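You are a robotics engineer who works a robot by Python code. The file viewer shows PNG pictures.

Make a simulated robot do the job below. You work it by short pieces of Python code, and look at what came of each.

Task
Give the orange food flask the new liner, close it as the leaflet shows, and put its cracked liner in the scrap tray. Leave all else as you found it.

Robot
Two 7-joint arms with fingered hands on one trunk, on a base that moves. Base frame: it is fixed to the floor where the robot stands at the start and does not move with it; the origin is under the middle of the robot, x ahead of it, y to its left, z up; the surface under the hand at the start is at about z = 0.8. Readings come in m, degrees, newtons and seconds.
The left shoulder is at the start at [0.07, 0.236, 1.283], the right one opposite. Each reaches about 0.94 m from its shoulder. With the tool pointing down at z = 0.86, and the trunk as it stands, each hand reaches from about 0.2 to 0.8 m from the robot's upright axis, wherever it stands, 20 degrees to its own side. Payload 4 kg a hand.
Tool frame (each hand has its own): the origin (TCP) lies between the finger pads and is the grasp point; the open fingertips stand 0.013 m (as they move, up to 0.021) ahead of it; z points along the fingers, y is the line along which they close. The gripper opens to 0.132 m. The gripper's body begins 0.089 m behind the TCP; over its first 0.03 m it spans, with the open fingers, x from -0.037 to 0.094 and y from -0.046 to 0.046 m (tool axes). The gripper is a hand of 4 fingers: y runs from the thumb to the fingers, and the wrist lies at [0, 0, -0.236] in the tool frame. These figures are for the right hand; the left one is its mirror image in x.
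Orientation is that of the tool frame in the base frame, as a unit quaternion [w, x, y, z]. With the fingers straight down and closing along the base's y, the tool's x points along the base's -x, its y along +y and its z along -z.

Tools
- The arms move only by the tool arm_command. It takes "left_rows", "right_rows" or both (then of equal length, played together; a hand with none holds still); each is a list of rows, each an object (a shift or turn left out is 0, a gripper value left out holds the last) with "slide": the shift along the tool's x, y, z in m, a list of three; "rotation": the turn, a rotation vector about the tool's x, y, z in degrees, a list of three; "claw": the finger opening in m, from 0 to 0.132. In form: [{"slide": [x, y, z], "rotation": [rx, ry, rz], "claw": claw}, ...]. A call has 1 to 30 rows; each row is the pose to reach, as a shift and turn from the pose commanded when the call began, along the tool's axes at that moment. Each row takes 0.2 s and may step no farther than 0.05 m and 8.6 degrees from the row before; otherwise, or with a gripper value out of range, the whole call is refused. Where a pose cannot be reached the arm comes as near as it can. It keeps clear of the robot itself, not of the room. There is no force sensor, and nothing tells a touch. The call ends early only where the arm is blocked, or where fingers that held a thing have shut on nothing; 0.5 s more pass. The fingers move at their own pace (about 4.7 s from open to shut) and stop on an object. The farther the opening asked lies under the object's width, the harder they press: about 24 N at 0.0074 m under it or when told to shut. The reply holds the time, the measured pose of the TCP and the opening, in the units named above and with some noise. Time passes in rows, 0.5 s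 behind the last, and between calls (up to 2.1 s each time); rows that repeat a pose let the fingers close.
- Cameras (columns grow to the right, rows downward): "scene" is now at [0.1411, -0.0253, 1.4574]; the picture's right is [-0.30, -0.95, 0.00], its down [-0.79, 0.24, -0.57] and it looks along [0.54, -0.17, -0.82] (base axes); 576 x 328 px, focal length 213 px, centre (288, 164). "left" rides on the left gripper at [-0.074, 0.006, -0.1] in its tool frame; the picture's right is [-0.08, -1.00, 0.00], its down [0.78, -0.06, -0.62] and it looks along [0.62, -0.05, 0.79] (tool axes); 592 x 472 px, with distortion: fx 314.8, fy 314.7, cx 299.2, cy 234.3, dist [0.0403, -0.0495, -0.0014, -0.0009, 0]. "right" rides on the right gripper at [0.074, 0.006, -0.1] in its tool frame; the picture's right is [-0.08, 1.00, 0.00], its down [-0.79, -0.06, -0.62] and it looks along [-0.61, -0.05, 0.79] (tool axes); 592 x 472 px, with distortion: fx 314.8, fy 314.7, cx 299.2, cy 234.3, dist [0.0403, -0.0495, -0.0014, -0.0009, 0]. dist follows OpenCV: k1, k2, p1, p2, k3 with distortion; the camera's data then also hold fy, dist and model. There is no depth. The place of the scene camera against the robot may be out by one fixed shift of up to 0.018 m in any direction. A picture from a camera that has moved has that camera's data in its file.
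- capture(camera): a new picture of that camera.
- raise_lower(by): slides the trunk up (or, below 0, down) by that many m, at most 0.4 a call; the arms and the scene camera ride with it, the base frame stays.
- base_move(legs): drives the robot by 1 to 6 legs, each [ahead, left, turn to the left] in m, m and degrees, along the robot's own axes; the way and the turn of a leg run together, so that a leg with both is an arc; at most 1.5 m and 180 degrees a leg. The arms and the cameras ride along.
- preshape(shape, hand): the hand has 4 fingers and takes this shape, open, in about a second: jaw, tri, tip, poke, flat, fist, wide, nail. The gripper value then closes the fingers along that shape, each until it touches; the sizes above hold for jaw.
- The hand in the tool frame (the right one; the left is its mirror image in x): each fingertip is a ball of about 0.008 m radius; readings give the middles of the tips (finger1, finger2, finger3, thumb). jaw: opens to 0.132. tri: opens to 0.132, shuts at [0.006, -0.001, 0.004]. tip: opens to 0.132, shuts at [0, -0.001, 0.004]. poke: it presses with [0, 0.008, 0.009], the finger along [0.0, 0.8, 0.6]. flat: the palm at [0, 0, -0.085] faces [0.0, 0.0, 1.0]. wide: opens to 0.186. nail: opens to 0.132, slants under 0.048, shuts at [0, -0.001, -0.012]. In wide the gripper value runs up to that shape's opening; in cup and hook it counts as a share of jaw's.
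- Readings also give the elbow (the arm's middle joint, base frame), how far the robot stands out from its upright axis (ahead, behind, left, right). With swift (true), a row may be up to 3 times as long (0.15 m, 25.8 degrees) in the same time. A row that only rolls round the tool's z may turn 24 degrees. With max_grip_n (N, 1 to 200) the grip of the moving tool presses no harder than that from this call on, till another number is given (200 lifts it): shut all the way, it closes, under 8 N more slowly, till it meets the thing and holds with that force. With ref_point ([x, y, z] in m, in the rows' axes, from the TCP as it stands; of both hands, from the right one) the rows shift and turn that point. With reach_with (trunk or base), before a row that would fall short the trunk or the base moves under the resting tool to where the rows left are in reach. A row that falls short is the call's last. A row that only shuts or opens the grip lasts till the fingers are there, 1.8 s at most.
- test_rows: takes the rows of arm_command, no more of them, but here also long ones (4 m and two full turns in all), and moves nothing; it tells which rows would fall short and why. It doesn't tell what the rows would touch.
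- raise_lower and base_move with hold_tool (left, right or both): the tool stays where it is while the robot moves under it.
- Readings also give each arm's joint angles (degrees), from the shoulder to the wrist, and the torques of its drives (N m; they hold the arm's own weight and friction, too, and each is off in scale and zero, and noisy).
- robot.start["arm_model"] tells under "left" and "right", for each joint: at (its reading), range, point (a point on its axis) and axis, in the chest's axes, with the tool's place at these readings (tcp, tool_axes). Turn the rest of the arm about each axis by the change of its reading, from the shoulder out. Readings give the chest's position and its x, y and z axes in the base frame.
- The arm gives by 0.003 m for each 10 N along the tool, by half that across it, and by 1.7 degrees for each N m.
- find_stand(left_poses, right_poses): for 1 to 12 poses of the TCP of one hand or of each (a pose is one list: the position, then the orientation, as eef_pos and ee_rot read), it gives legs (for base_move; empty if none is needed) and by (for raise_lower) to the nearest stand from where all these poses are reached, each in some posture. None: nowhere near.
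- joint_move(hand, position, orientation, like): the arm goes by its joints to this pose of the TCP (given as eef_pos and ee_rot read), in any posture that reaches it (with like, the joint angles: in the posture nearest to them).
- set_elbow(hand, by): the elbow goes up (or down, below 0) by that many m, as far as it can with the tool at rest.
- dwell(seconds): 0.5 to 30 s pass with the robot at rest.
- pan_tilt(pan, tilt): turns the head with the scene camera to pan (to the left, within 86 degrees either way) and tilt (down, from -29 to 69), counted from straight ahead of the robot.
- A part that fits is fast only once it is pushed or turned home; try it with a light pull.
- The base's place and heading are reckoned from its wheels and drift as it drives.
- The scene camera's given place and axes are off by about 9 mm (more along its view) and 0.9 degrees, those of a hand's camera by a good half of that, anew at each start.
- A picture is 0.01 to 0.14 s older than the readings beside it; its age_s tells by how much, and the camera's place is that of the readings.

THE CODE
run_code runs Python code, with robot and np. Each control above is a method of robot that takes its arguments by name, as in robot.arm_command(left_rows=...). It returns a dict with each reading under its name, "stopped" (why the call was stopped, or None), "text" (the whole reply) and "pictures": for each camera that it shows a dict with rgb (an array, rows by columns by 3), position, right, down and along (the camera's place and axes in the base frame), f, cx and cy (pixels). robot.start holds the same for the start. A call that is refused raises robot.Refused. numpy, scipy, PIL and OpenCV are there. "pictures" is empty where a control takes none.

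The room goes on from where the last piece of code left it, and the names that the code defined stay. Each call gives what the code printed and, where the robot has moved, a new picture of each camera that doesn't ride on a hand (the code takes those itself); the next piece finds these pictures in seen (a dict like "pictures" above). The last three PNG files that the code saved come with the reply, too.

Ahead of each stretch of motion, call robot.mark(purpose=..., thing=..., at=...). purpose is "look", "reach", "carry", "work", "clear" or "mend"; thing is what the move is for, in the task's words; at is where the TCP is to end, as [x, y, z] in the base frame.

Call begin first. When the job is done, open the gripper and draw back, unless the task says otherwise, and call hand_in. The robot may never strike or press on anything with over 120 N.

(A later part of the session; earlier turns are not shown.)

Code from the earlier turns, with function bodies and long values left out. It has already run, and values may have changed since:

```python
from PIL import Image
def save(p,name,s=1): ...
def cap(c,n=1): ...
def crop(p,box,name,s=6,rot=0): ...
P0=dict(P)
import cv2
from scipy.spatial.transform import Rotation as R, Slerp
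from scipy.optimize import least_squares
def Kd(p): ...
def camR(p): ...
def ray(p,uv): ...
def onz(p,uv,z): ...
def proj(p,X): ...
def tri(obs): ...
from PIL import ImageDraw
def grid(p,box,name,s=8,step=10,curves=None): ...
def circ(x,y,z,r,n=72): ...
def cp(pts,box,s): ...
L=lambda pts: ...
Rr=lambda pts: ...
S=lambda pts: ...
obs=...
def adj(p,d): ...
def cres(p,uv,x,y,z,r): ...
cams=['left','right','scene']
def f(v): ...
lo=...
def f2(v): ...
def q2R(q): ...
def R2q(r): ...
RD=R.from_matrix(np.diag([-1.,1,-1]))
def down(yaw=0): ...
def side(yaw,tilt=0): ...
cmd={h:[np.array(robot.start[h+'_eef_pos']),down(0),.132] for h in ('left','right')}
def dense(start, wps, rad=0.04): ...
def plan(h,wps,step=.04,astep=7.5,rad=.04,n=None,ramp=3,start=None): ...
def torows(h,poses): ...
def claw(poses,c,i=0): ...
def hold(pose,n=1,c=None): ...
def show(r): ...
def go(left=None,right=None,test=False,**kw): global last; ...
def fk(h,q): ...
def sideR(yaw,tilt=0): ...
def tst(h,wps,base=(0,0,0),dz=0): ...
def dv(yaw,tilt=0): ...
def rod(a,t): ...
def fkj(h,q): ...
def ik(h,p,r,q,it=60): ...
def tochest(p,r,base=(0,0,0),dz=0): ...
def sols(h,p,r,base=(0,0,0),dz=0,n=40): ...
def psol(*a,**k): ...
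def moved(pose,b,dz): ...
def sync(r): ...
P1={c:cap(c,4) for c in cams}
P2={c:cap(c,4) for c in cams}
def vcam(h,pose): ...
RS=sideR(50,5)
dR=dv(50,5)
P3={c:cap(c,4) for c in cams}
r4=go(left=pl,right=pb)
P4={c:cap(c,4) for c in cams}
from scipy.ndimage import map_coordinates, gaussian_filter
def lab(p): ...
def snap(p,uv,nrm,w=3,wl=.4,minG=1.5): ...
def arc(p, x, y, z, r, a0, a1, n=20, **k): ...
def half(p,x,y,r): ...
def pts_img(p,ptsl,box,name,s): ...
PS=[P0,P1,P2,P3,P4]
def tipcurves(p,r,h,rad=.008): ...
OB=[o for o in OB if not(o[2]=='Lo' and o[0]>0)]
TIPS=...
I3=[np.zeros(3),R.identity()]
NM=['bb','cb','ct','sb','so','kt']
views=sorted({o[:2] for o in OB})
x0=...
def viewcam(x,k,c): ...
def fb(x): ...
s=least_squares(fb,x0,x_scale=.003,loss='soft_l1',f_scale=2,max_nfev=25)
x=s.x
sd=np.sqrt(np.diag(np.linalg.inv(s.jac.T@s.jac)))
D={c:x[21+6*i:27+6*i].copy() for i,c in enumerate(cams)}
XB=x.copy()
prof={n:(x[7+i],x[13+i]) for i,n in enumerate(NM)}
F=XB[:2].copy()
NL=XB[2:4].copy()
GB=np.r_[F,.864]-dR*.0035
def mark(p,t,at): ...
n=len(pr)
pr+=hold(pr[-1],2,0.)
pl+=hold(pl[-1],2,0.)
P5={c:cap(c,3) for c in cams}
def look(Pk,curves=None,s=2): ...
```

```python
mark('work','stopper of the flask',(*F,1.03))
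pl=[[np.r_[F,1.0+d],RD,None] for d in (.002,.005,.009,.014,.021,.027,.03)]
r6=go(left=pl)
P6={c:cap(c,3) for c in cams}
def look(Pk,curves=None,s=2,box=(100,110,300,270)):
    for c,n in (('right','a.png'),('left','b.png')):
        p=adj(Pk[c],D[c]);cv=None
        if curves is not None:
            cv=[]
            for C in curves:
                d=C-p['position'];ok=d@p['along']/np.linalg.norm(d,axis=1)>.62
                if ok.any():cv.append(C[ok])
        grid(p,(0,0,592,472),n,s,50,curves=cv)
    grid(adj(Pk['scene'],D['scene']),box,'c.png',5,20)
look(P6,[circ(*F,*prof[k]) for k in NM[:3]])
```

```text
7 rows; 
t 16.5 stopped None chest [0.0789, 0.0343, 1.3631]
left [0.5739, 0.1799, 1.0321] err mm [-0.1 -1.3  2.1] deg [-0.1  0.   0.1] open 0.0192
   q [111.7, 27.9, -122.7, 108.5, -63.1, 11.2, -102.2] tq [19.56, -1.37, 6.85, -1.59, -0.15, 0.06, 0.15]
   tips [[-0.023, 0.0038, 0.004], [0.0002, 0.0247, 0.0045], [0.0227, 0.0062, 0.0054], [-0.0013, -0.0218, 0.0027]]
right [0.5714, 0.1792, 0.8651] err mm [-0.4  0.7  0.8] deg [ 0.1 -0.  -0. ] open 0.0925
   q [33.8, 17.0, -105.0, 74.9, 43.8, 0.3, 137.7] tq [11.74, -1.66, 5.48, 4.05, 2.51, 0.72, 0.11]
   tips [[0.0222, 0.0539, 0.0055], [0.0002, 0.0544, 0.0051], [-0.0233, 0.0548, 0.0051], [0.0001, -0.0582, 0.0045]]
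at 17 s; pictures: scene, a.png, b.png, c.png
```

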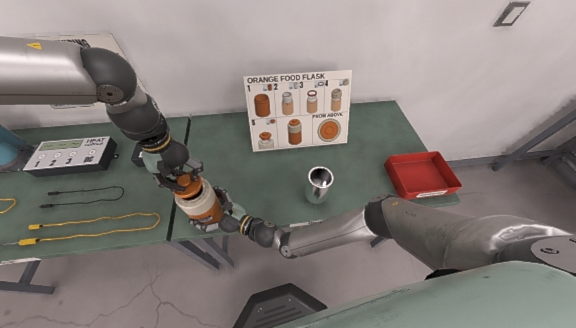

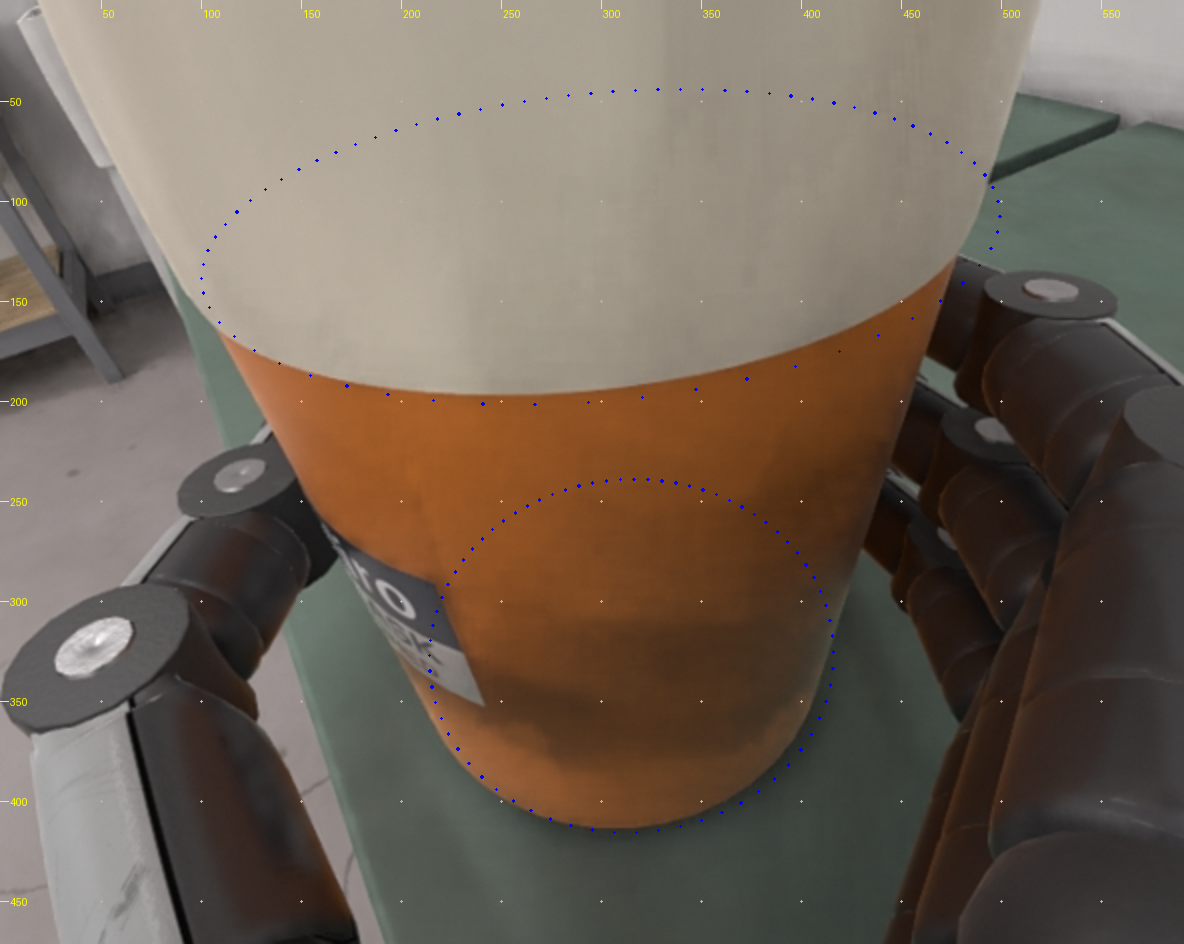

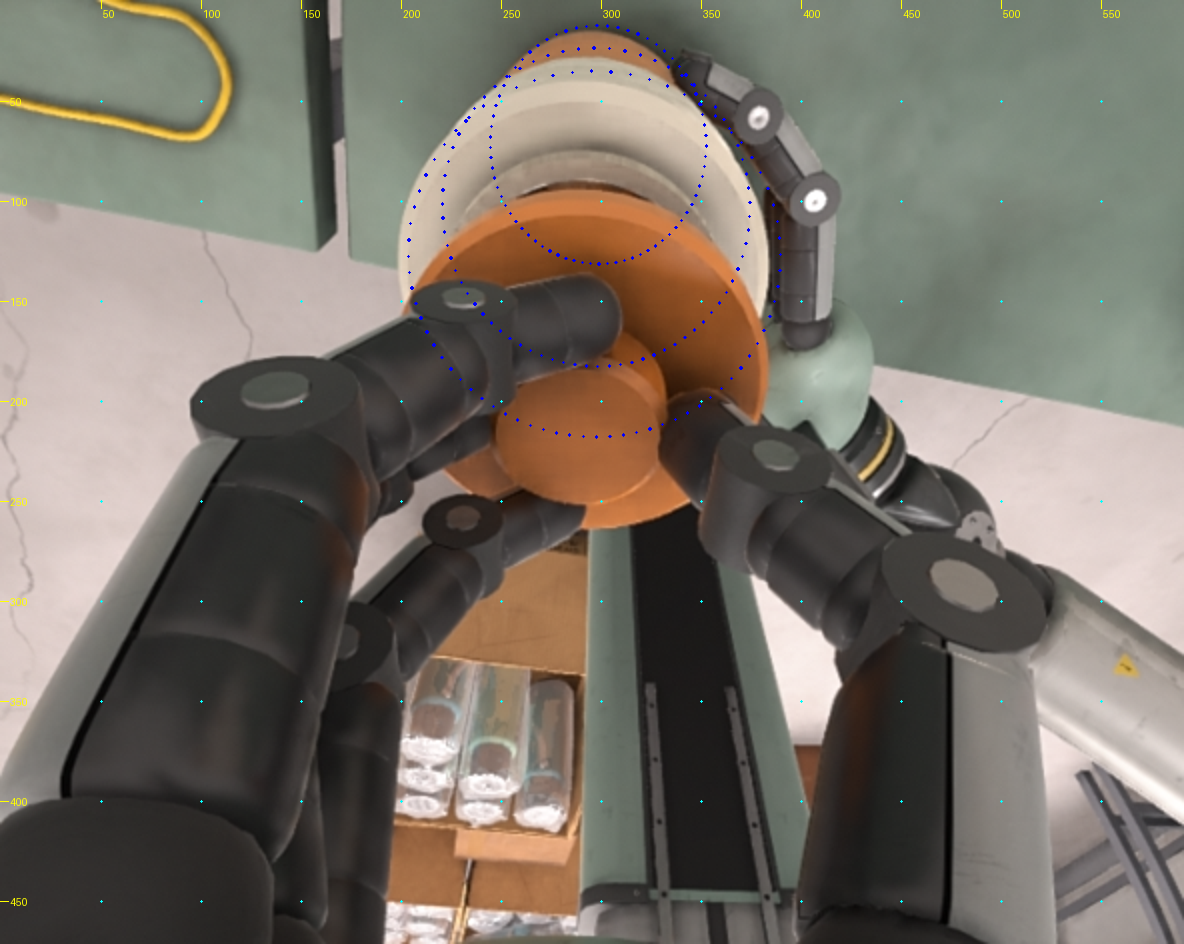

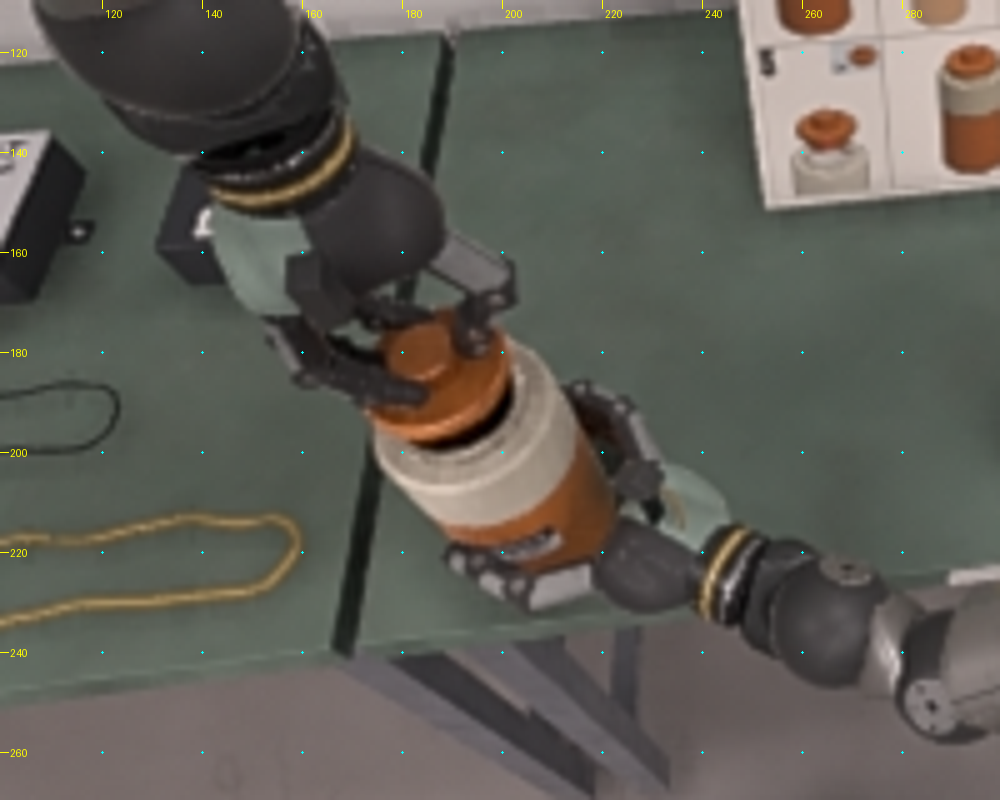

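```python
SP=np.array([.72,.06]);CP=np.array([.735,.20])
mark('carry','stopper of the flask',(*SP,.85))
pl=plan('left',[((*F,1.065),RD,.025),((.715,.14,1.05),RD,.05),((.72,.115,.925),RD)],step=.035,ramp=2)
r7=go(left=pl)
P7={c:cap(c,3) for c in cams}
pz=np.array(r7['left_eef_pos'])
look(P7,[circ(pz[0],pz[1],pz[2]-.023,.04),circ(pz[0],pz[1],pz[2]-.045,.03)])
```

```text
11 rows; 
t 19.9 stopped None chest [0.0804, 0.035, 1.3634]
left [0.7202, 0.1171, 0.9257] err mm [0.2 2.1 0.7] deg [0.  0.1 0.1] open 0.0186
   q [92.7, 2.4, -128.2, 55.6, -58.4, 22.7, -121.2] tq [24.62, -0.57, 4.82, -2.8, -0.02, -0.12, 0.2]
   tips [[-0.0234, 0.0031, 0.004], [0.0002, 0.0247, 0.0045], [0.0227, 0.0062, 0.0054], [-0.0013, -0.0218, 0.0027]]
right [0.5716, 0.1779, 0.8647] err mm [-0.2 -0.6  0.4] deg [ 0.1 -0.1 -0.2] open 0.0922
   q [33.8, 17.0, -105.0, 75.0, 43.9, 0.2, 137.6] tq [11.88, -2.17, 6.32, 4.31, 2.4, 0.84, 0.05]
   tips [[0.0222, 0.0539, 0.0055], [0.0002, 0.0544, 0.0051], [-0.0233, 0.0548, 0.0051], [0.0001, -0.0582, 0.0045]]
at 20 s; pictures: scene, a.png, b.png, c.png
```

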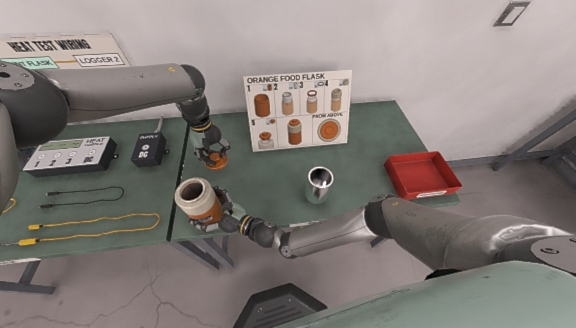

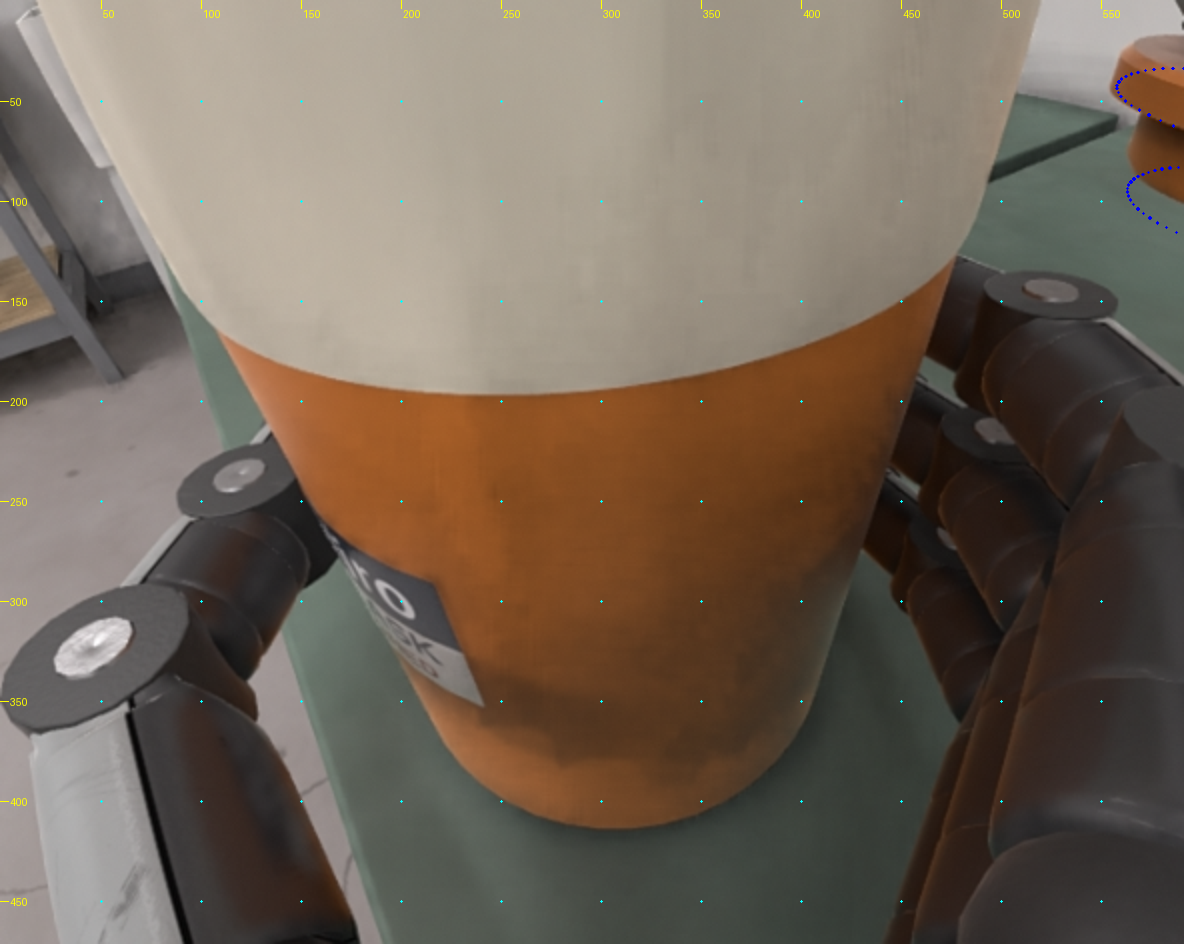

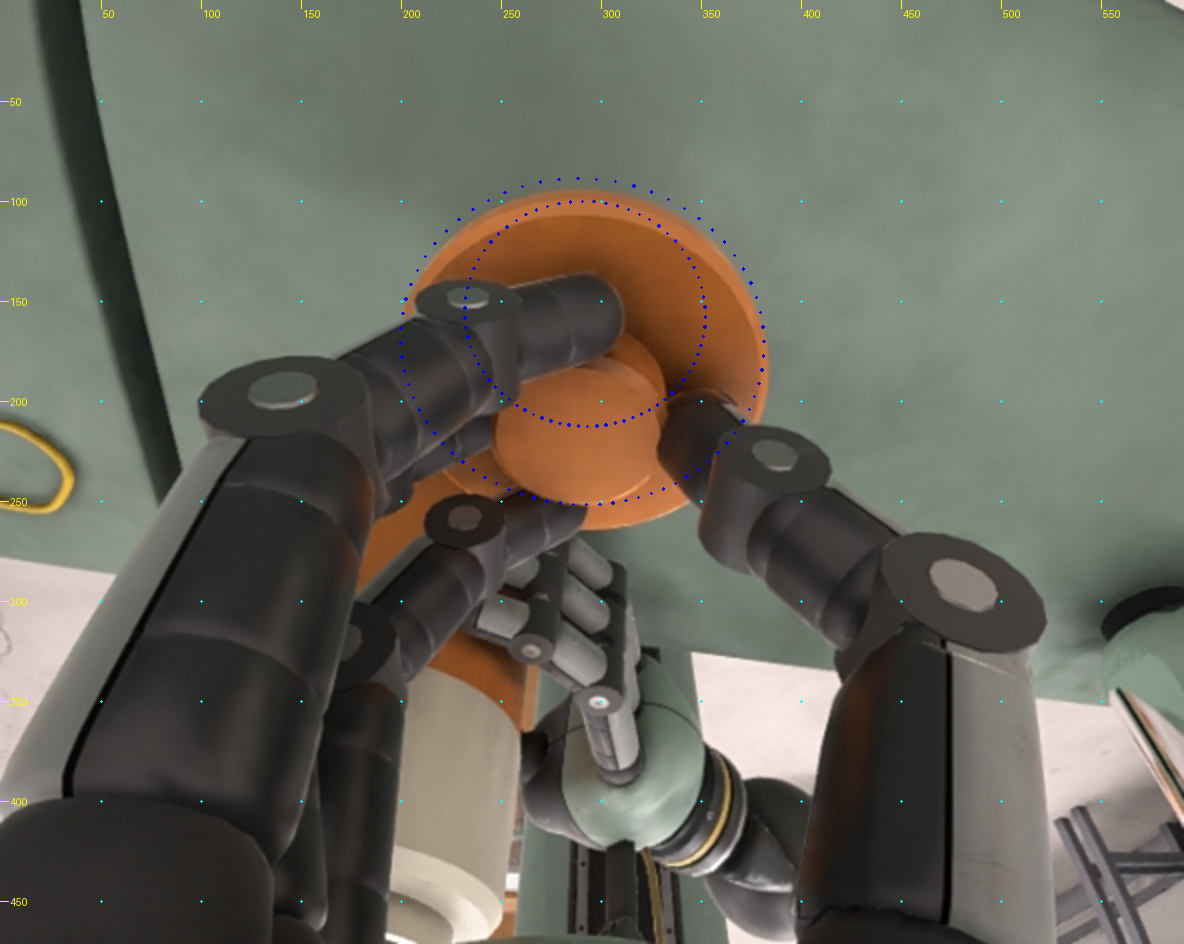

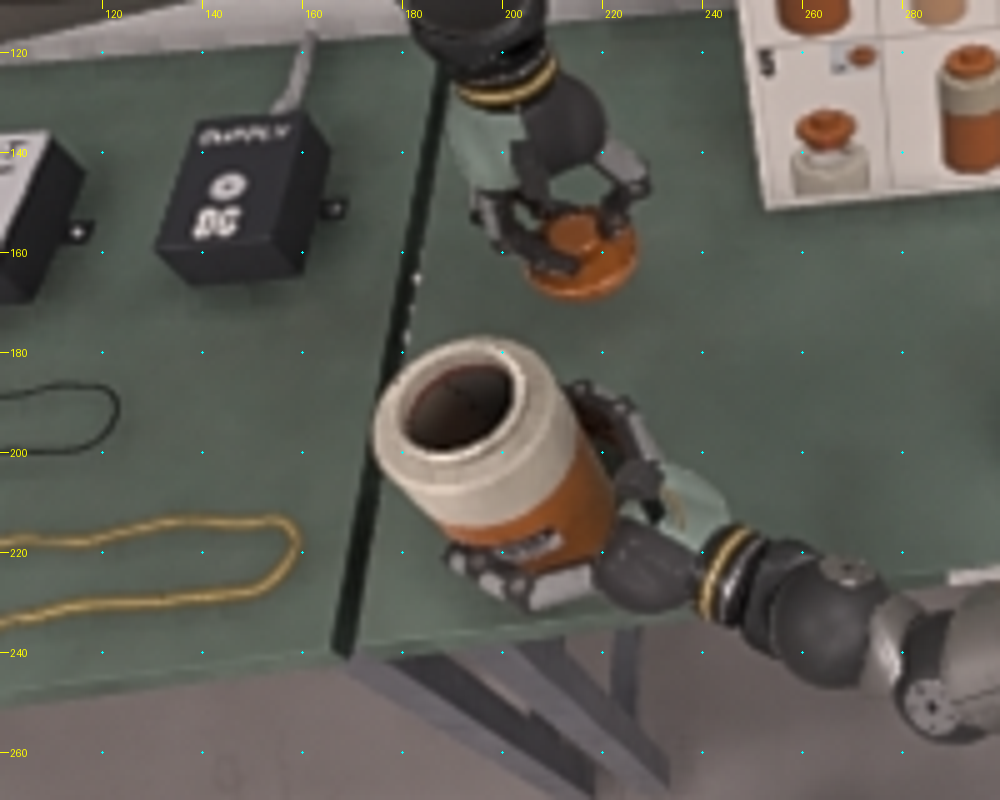

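```python
grid(adj(P7['right'],D['right']),(520,5,592,125),'a.png',9,10,curves=[circ(pz[0],pz[1]+.001,pz[2]-.023,.04,200)[30:130],circ(pz[0],pz[1]+.001,pz[2]-.0385,.0315,200)[30:130]])
# table height from leaflet corners and the table corner
print(tri([(viewcam(XB,0,'right'),np.array((706,420))/2-.5),(viewcam(XB,1,'right'),np.array((667,350))/2-.5),(viewcam(XB,2,'right'),np.array((661,311))/2-.5),(viewcam(XB,3,'right'),np.array((836,271))/2-.5)]))
print(tri([(viewcam(XB,4,'right'),(173.5,175)),(viewcam(XB,4,'left'),np.array((463,318))/2.5-.5),(viewcam(XB,3,'left'),np.array((521,258))/2-.5),(viewcam(XB,0,'left'),np.array((635,221))/2-.5)]))
go(left=plan('left',[((*SP,.88),RD,.02),((*SP,.84),RD)]),test=True);
```

```text
(array([ 0.80773574, -0.02039369,  0.80070771]), [array([0.2, 0.1]), array([-0.4, -0.3]), array([-0.2, -0. ]), array([ 0.5, -0.1])])
(array([0.51416749, 0.30854971, 0.79852515]), [array([1.4, 0.1]), array([-0.3,  0. ]), array([0.1, 0.1]), array([-0.3,  0.7])])
6 every row is in reach
left fingertips at the last pose, as now bent (base frame): [[0.743, 0.063, 0.837], [0.72, 0.085, 0.836], [0.697, 0.067, 0.836], [0.72, 0.038, 0.838]]
at 20 s; pictures: scene, a.png
```

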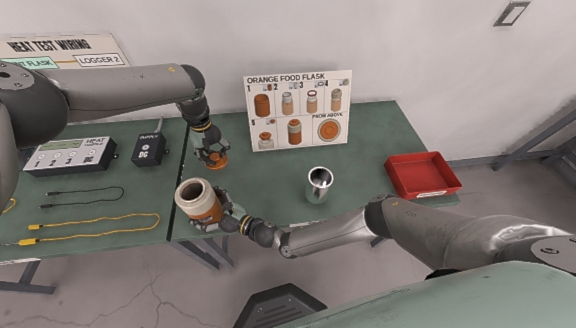

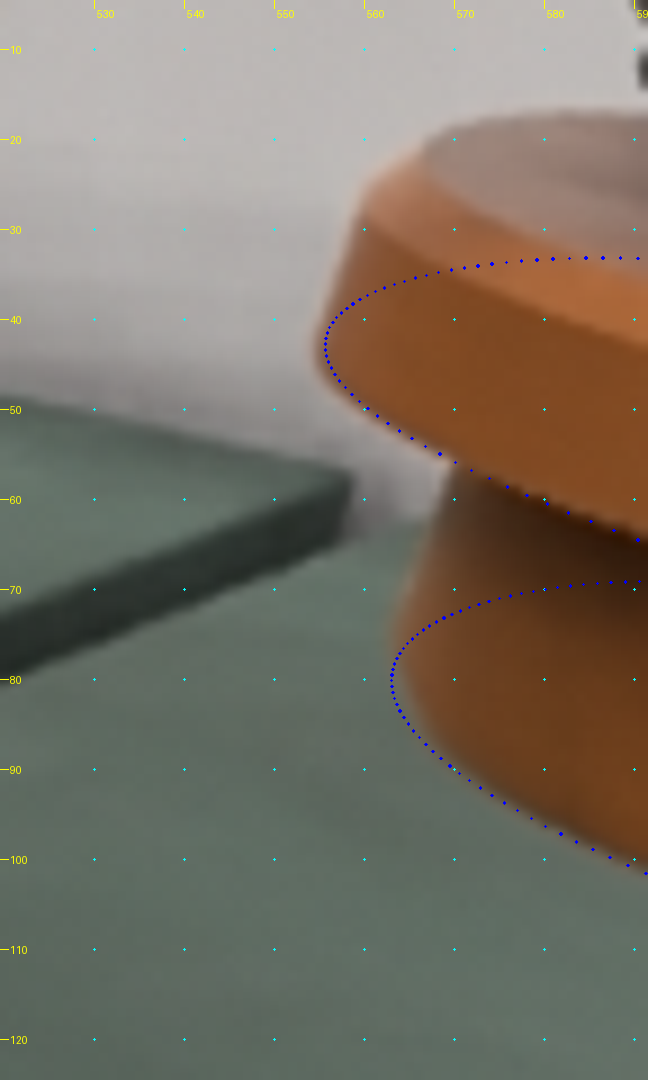

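```python
ZT=.8005;ZS=.8392
mark('carry','stopper of the flask',(*SP,ZS))
pl=plan('left',[((*SP,.885),RD,.025),((*SP,.846),RD)],step=.03,ramp=2)+[[np.r_[SP,z],RD,None] for z in (.842,ZS)]
pl+=hold(pl[-1],1)+hold(pl[-1],1,.06)
r8=go(left=pl);P8={c:cap(c,2) for c in cams}
mark('reach','collar of the flask',(*F,.945))
pl=plan('left',[((*SP,.90),RD,.02),((.71,.10,1.035),RD,.06),((*F,1.04),RD,.03),((*F,1.01),RD)],step=.04,ramp=2)
claw(pl,.132,3)
r9=go(left=pl);P9={c:cap(c,3) for c in cams}
look(P9,[circ(*F,*prof[k]) for k in NM[:3]])
```

```text
10 rows; 
t 24.8 stopped None chest [0.0794, 0.0324, 1.3616]
left [0.7203, 0.059, 0.8402] err mm [ 0.3 -1.   1. ] deg [ 0.3 -0.2  0.1] open 0.0605
   q [77.9, -13.6, -136.4, 27.9, -55.0, 29.4, -123.8] tq [24.21, -1.86, 2.3, -3.95, -0.02, -0.12, 0.2]
   tips [[-0.0226, 0.0384, 0.0051], [0.0002, 0.0371, 0.0054], [0.0232, 0.0376, 0.0049], [0.0004, -0.0396, 0.0036]]
right [0.5716, 0.1776, 0.8647] err mm [-0.2 -0.9  0.4] deg [ 0.2  0.  -0.1] open 0.0922
   q [33.8, 17.1, -105.0, 75.1, 43.9, 0.1, 137.6] tq [11.98, -1.98, 6.56, 4.8, 2.47, 0.87, 0.05]
   tips [[0.0222, 0.0539, 0.0055], [0.0002, 0.0544, 0.0051], [-0.0233, 0.0548, 0.0051], [0.0001, -0.0582, 0.0045]]
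12 rows; 
t 28.2 stopped None chest [0.0787, 0.0351, 1.3627]
left [0.5717, 0.1818, 1.0126] err mm [-2.3  0.6  2.6] deg [0.1 0.  0.1] open 0.132
   q [102.6, 30.6, -114.0, 106.6, -70.2, 5.4, -105.4] tq [19.56, -1.59, 7.68, -0.83, -0.22, 0.01, 0.1]
   tips [[-0.0233, 0.0739, 0.0049], [0.0003, 0.0743, 0.0046], [0.023, 0.0742, 0.0049], [0.0005, -0.0761, 0.0042]]
right [0.5714, 0.1781, 0.8647] err mm [-0.4 -0.4  0.4] deg [ 0.1 -0.1  0. ] open 0.0922
   q [33.8, 17.1, -105.0, 75.0, 43.9, 0.2, 137.7] tq [12.21, -2.58, 6.16, 3.85, 2.24, 0.76, 0.05]
   tips [[0.0222, 0.0539, 0.0055], [0.0002, 0.0544, 0.0051], [-0.0233, 0.0548, 0.0051], [0.0001, -0.0582, 0.0045]]
at 28 s; pictures: scene, a.png, b.png, c.png
```

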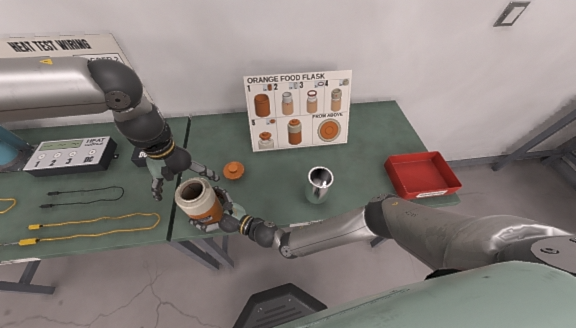

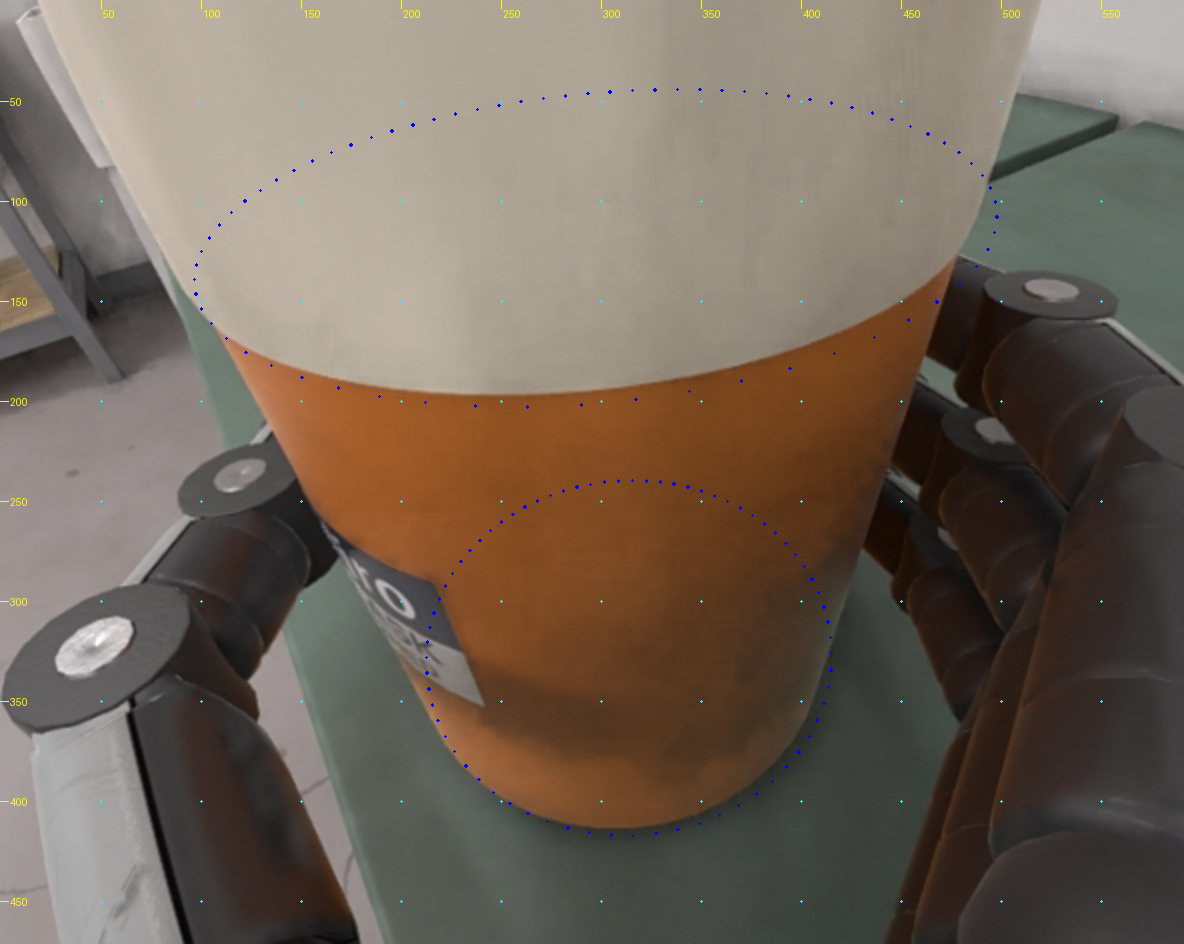

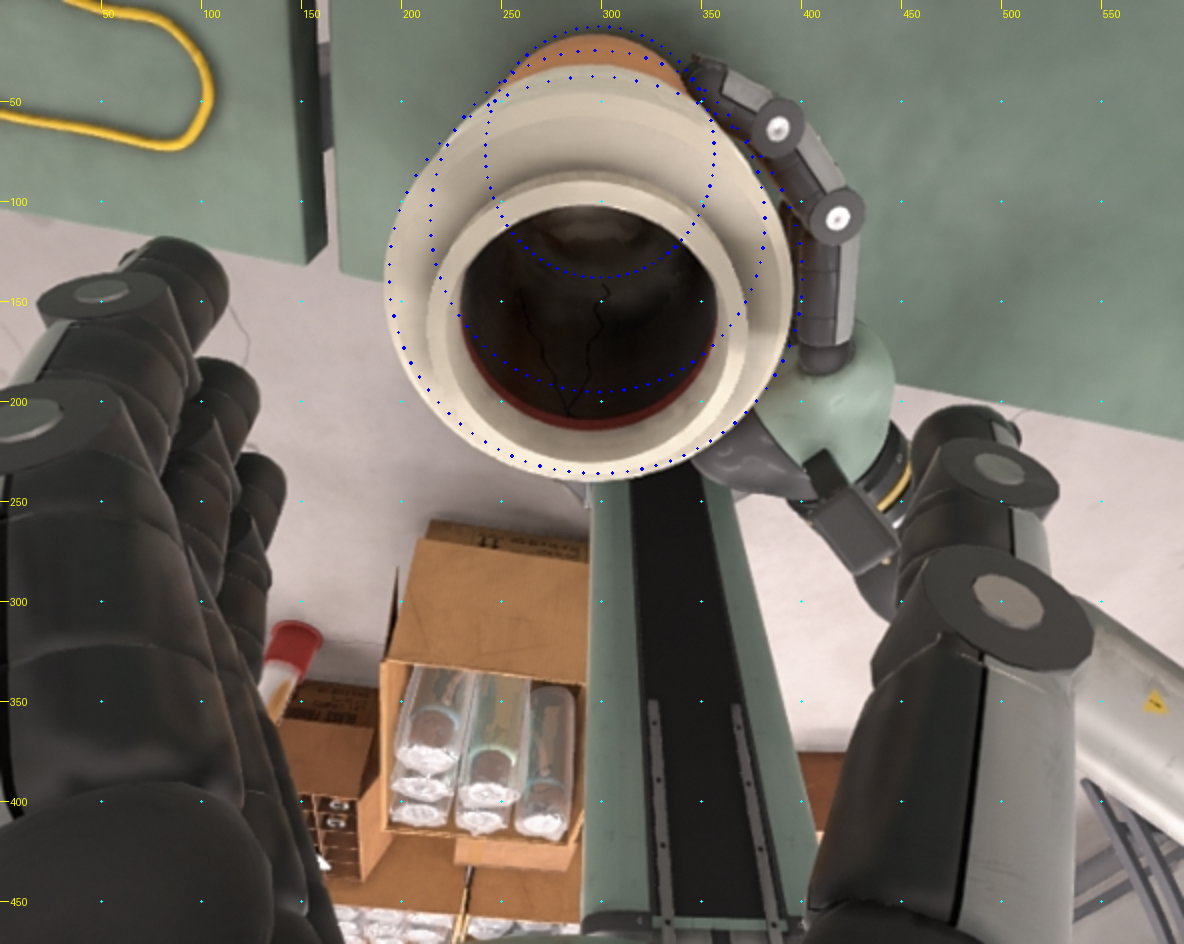

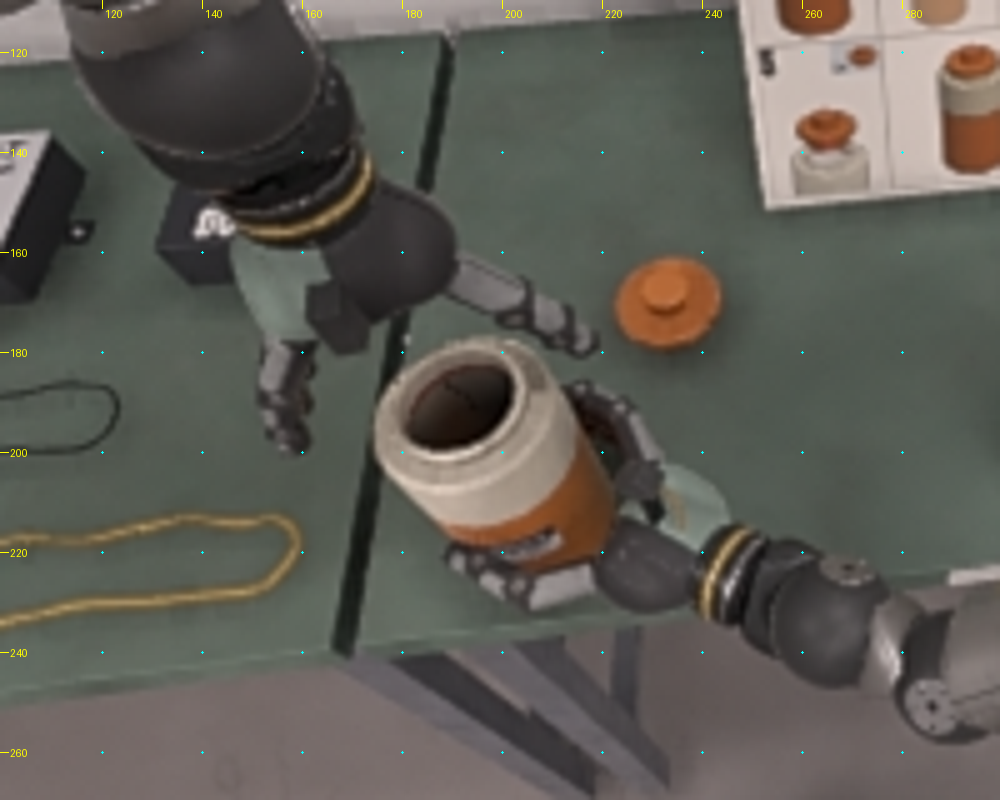

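```python
def ccam(h,Pk,pose=None):
    p=adj(vcam(h,pose or cmd[h]),D[h]);p['rgb']=Pk[h]['rgb'];return p
def fitflask(p,F0,its=3):
    xy=np.r_[F0,0.]
    for it in range(its):
        ob=[];w=8 if it==0 else 3
        for n in ('bb','cb'):
            h_=half(p,*xy[:2],prof[n][1])-10
            ob.append((n,arc(p,*xy[:2],prof[n][0]+xy[2],prof[n][1],-h_,h_,12,w=w,wl=.1)))
        z,r=prof['ct'];ob.append(('ct',np.r_[arc(p,*xy[:2],z+xy[2],r,65,295,40,w=w)]))
        s=least_squares(lambda a:np.concatenate([cres(p,uv,a[0],a[1],prof[n][0]+a[2],prof[n][1]) for n,uv in ob if len(uv)]),xy,loss='cauchy',f_scale=.7,x_scale=.001);xy=s.x
    return xy.round(4),np.median(abs(s.fun)).round(2)
print(fitflask(ccam('left',P9),F+[-.003,0]),fitflask(adj(P9['left'],D['left']),F+[-.004,.001]))
print(fitflask(ccam('left',P6,[np.r_[F,1.03],RD]),F+[-.003,0]),fitflask(adj(P6['left'],D['left']),F+[-.003,.001]))
print(fitflask(ccam('left',P5,[np.r_[F,1.0],RD]),F+[-.002,0]),fitflask(adj(P5['left'],D['left']),F+[-.002,.001]))
print(fitflask(ccam('left',P4,[np.r_[.5762,.1865,1.046],RD]),F),fitflask(adj(P4['left'],D['left']),F))
save(P8['left'],'a.png',2)
```

```text
(array([ 0.5737,  0.1825, -0.0019]), np.float64(0.11)) (array([0.5711, 0.1828, 0.0003]), np.float64(0.1))
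(array([ 0.5733,  0.1841, -0.0023]), np.float64(0.37)) (array([0.5718, 0.184 , 0.0014]), np.float64(0.2))
(array([ 0.5736,  0.183 , -0.0006]), np.float64(0.37)) (array([ 0.5724,  0.1823, -0.0001]), np.float64(0.3))
(array([ 0.5744,  0.1815, -0.0008]), np.float64(0.39)) (array([0.5738, 0.1814, 0.0005]), np.float64(0.35))
at 28 s; pictures: a.png
```

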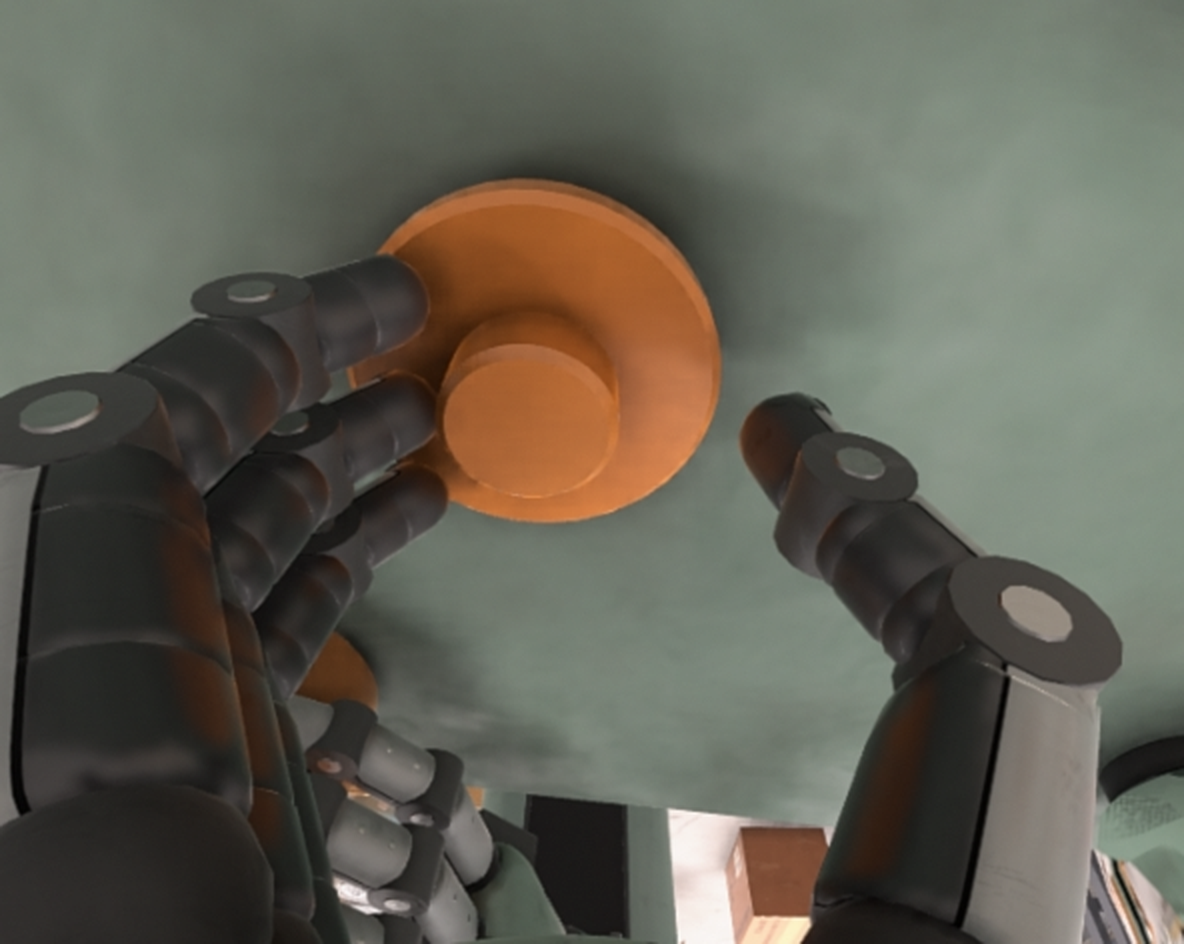

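```python
cmd['left'][0]+=np.array([-.0008,0,.0013])
F=np.array([.5727,.183]);RC=down(15);GC=np.r_[F,.945]-RC.apply([0,.001,0])
mark('reach','collar of the flask',GC)
pl=plan('left',[(GC,RC)],step=.025,ramp=2);pl+=hold(pl[-1],1)+hold(pl[-1],2,0.)
r10=go(left=pl);P10={c:cap(c,2) for c in cams}
mark('work','collar of the flask',GC+[0,0,.016])
r11=go(left=[[GC+[0,0,d],RC,None] for d in (.002,.004,.007,.010,.013,.016)]);P11={c:cap(c,2) for c in cams}
look(P11);save(P10['left'],'c.png',2)
```

```text
8 rows; 
t 32.1 stopped None chest [0.0789, 0.0352, 1.3625]
left [0.5743, 0.1807, 0.9459] err mm [ 1.3 -1.3  0.9] deg [ 0.2 -0.3  0.1] open 0.0947
   q [95.3, 29.0, -116.7, 102.2, -65.5, -0.9, -93.0] tq [20.67, -1.37, 7.67, 0.31, -0.21, 0.07, 0.17]
   tips [[-0.0231, 0.0538, 0.0048], [-0.0002, 0.0577, 0.0059], [0.0235, 0.0527, 0.0057], [0.0, -0.0568, 0.0044]]
right [0.5714, 0.1782, 0.8647] err mm [-0.4 -0.3  0.4] deg [ 0.1 -0.1 -0.2] open 0.0922
   q [33.8, 17.1, -105.0, 75.0, 43.9, 0.2, 137.7] tq [11.85, -2.41, 6.23, 4.47, 2.28, 0.78, 0.02]
   tips [[0.0222, 0.0539, 0.0055], [0.0002, 0.0544, 0.0051], [-0.0233, 0.0548, 0.0051], [0.0001, -0.0582, 0.0045]]
6 rows; 
t 33.8 stopped None chest [0.0799, 0.035, 1.3629]
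left [0.5751, 0.1827, 0.957] err mm [ 2.1  0.7 -4. ] deg [ 0.1 -0.5  0.3] open 0.0951
   q [96.5, 29.6, -115.9, 103.3, -66.5, -0.2, -92.3] tq [24.08, -0.89, 9.21, 0.67, -0.47, 0.12, -0.04]
   tips [[-0.0231, 0.0538, 0.0048], [-0.0002, 0.0577, 0.0059], [0.0235, 0.0527, 0.0057], [0.0, -0.0568, 0.0044]]
right [0.572, 0.1781, 0.8679] err mm [ 0.2 -0.4  3.6] deg [ 0.3 -0.4 -0.5] open 0.0918
   q [33.8, 17.1, -104.9, 75.3, 44.2, -0.1, 137.4] tq [10.23, -0.96, 4.53, 3.58, 1.52, 0.44, 0.13]
   tips [[0.0235, 0.0528, 0.005], [0.0002, 0.0544, 0.0051], [-0.0233, 0.0548, 0.0051], [0.0001, -0.0582, 0.0045]]
at 34 s; pictures: scene, a.png, b.png, c.png
```

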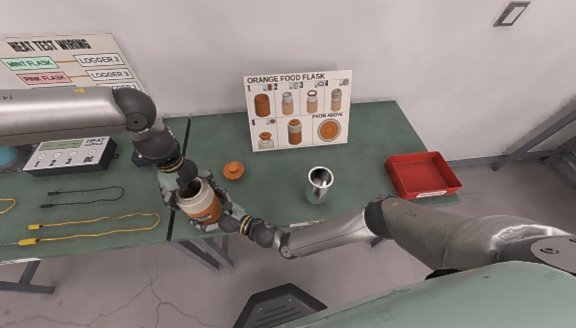

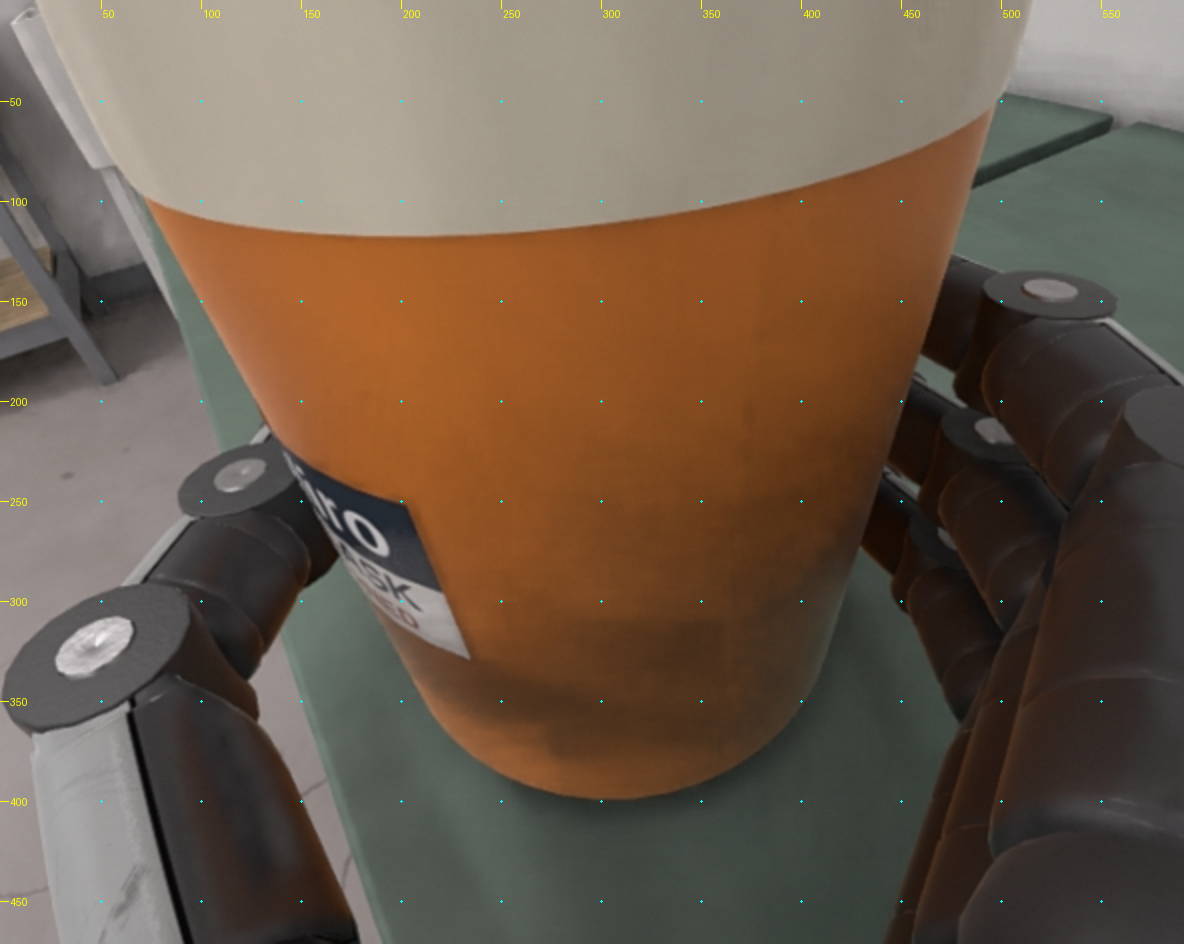

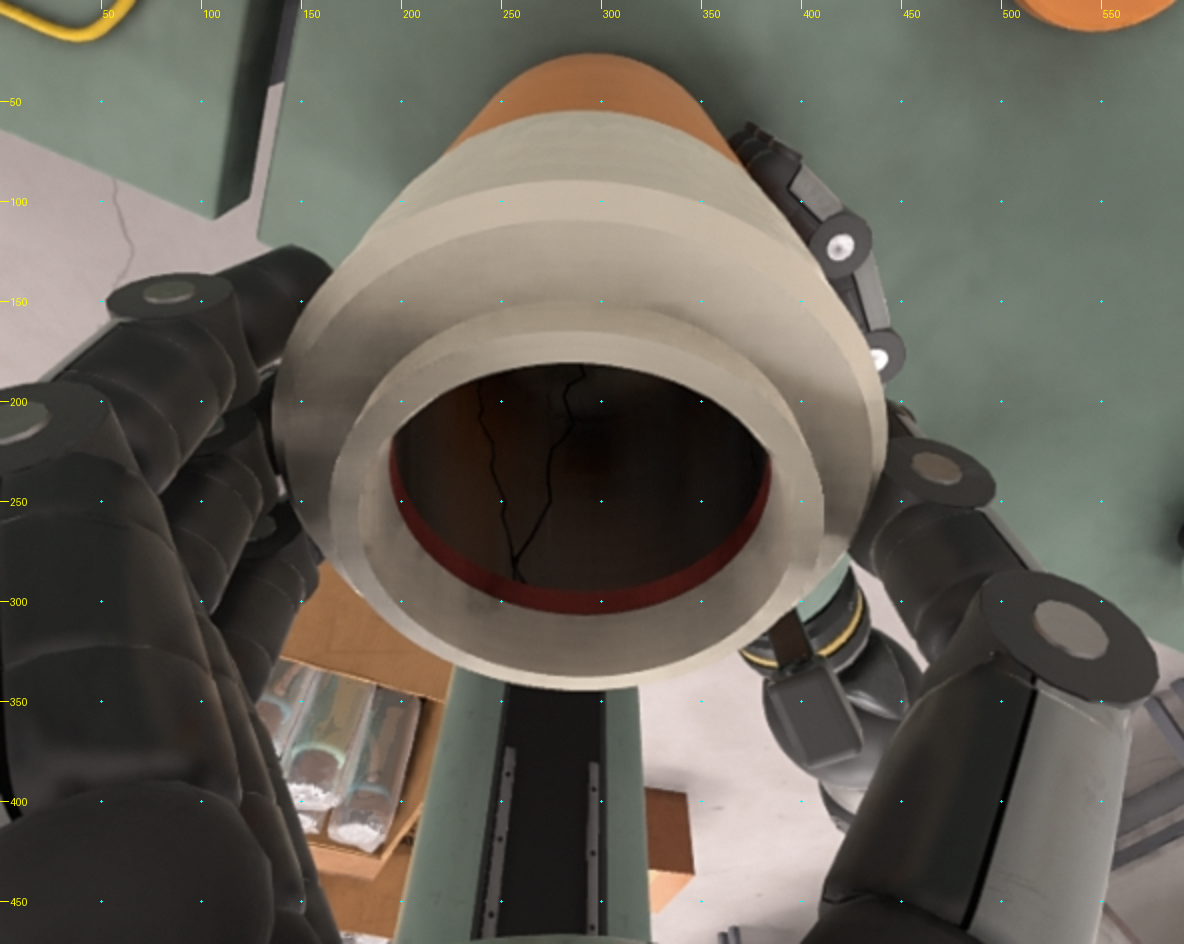

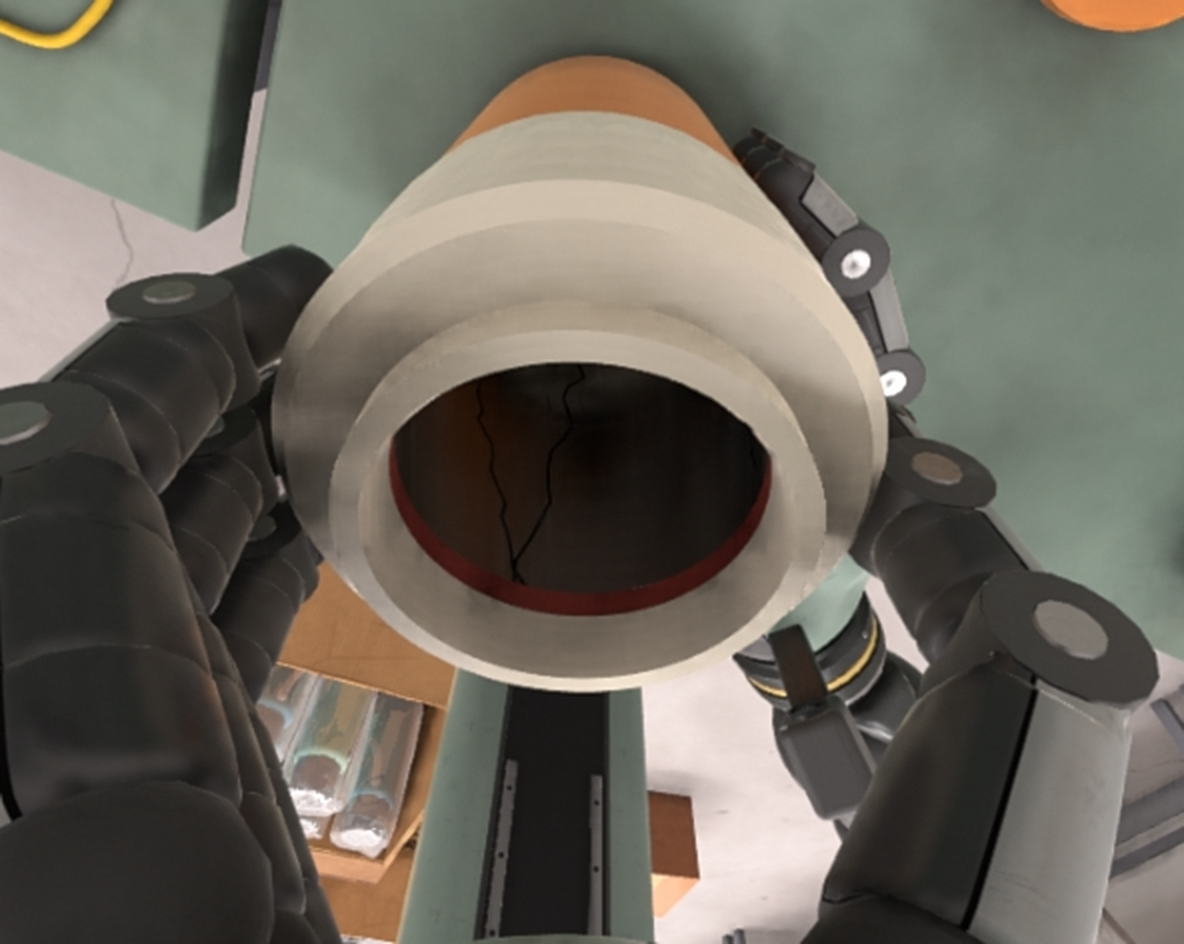

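```python
def wrench(h,ra,rb):
    _,_,J,_=fkj(h,np.array(rb[h+'_joint angles']));dt=np.array(rb[h+'_joint torques'])-np.mean([a[h+'_joint torques'] for a in ra],0)
    w=1/np.array([.6,.6,.4,.3,.15,.12,.08])
    return np.linalg.lstsq(J[:3].T*w[:,None],dt*w,rcond=None)[0].round(1),J[2].round(2),dt.round(2)
print(wrench('left',[r10],r11));print(wrench('right',[r7,r8,r9,r10],r11))
Pn={c:cap(c,2) for c in cams}
for h in ('left','right'):print(h,P10[h]['position'],P11[h]['position'],Pn[h]['position'])
print(np.abs(Pn['right']['rgb'].astype(float)-P11['right']['rgb']).mean())
crop(P11['right'],(60,40,520,160),'a.png',3)
crop(P1['right'],(265,245,325,325),'b.png',14,180)
crop(P1['right'],(185,168,325,250),'c.png',10,180)
```

```text
(array([-0.8,  0.8,  7.8]), array([ 0.43,  0.01,  0.29, -0.02,  0.  , -0.  , -0.  ]), array([ 3.41,  0.48,  1.54,  0.36, -0.26,  0.05, -0.21]))
(array([-1.7, -1.1, -2.9]), array([ 0.43, -0.31,  0.33,  0.32,  0.23,  0.16, -0.  ]), array([-1.75,  1.33, -1.79, -0.78, -0.83, -0.37,  0.09]))
left [0.6434 0.2058 1.0459] [0.6414 0.2071 1.0602] [0.6414 0.2071 1.0602]
right [0.5168 0.1041 0.9477] [0.5154 0.103  0.9477] [0.5154 0.103  0.9477]
2.4520024526645288
at 34 s; pictures: a.png, b.png, c.png
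```

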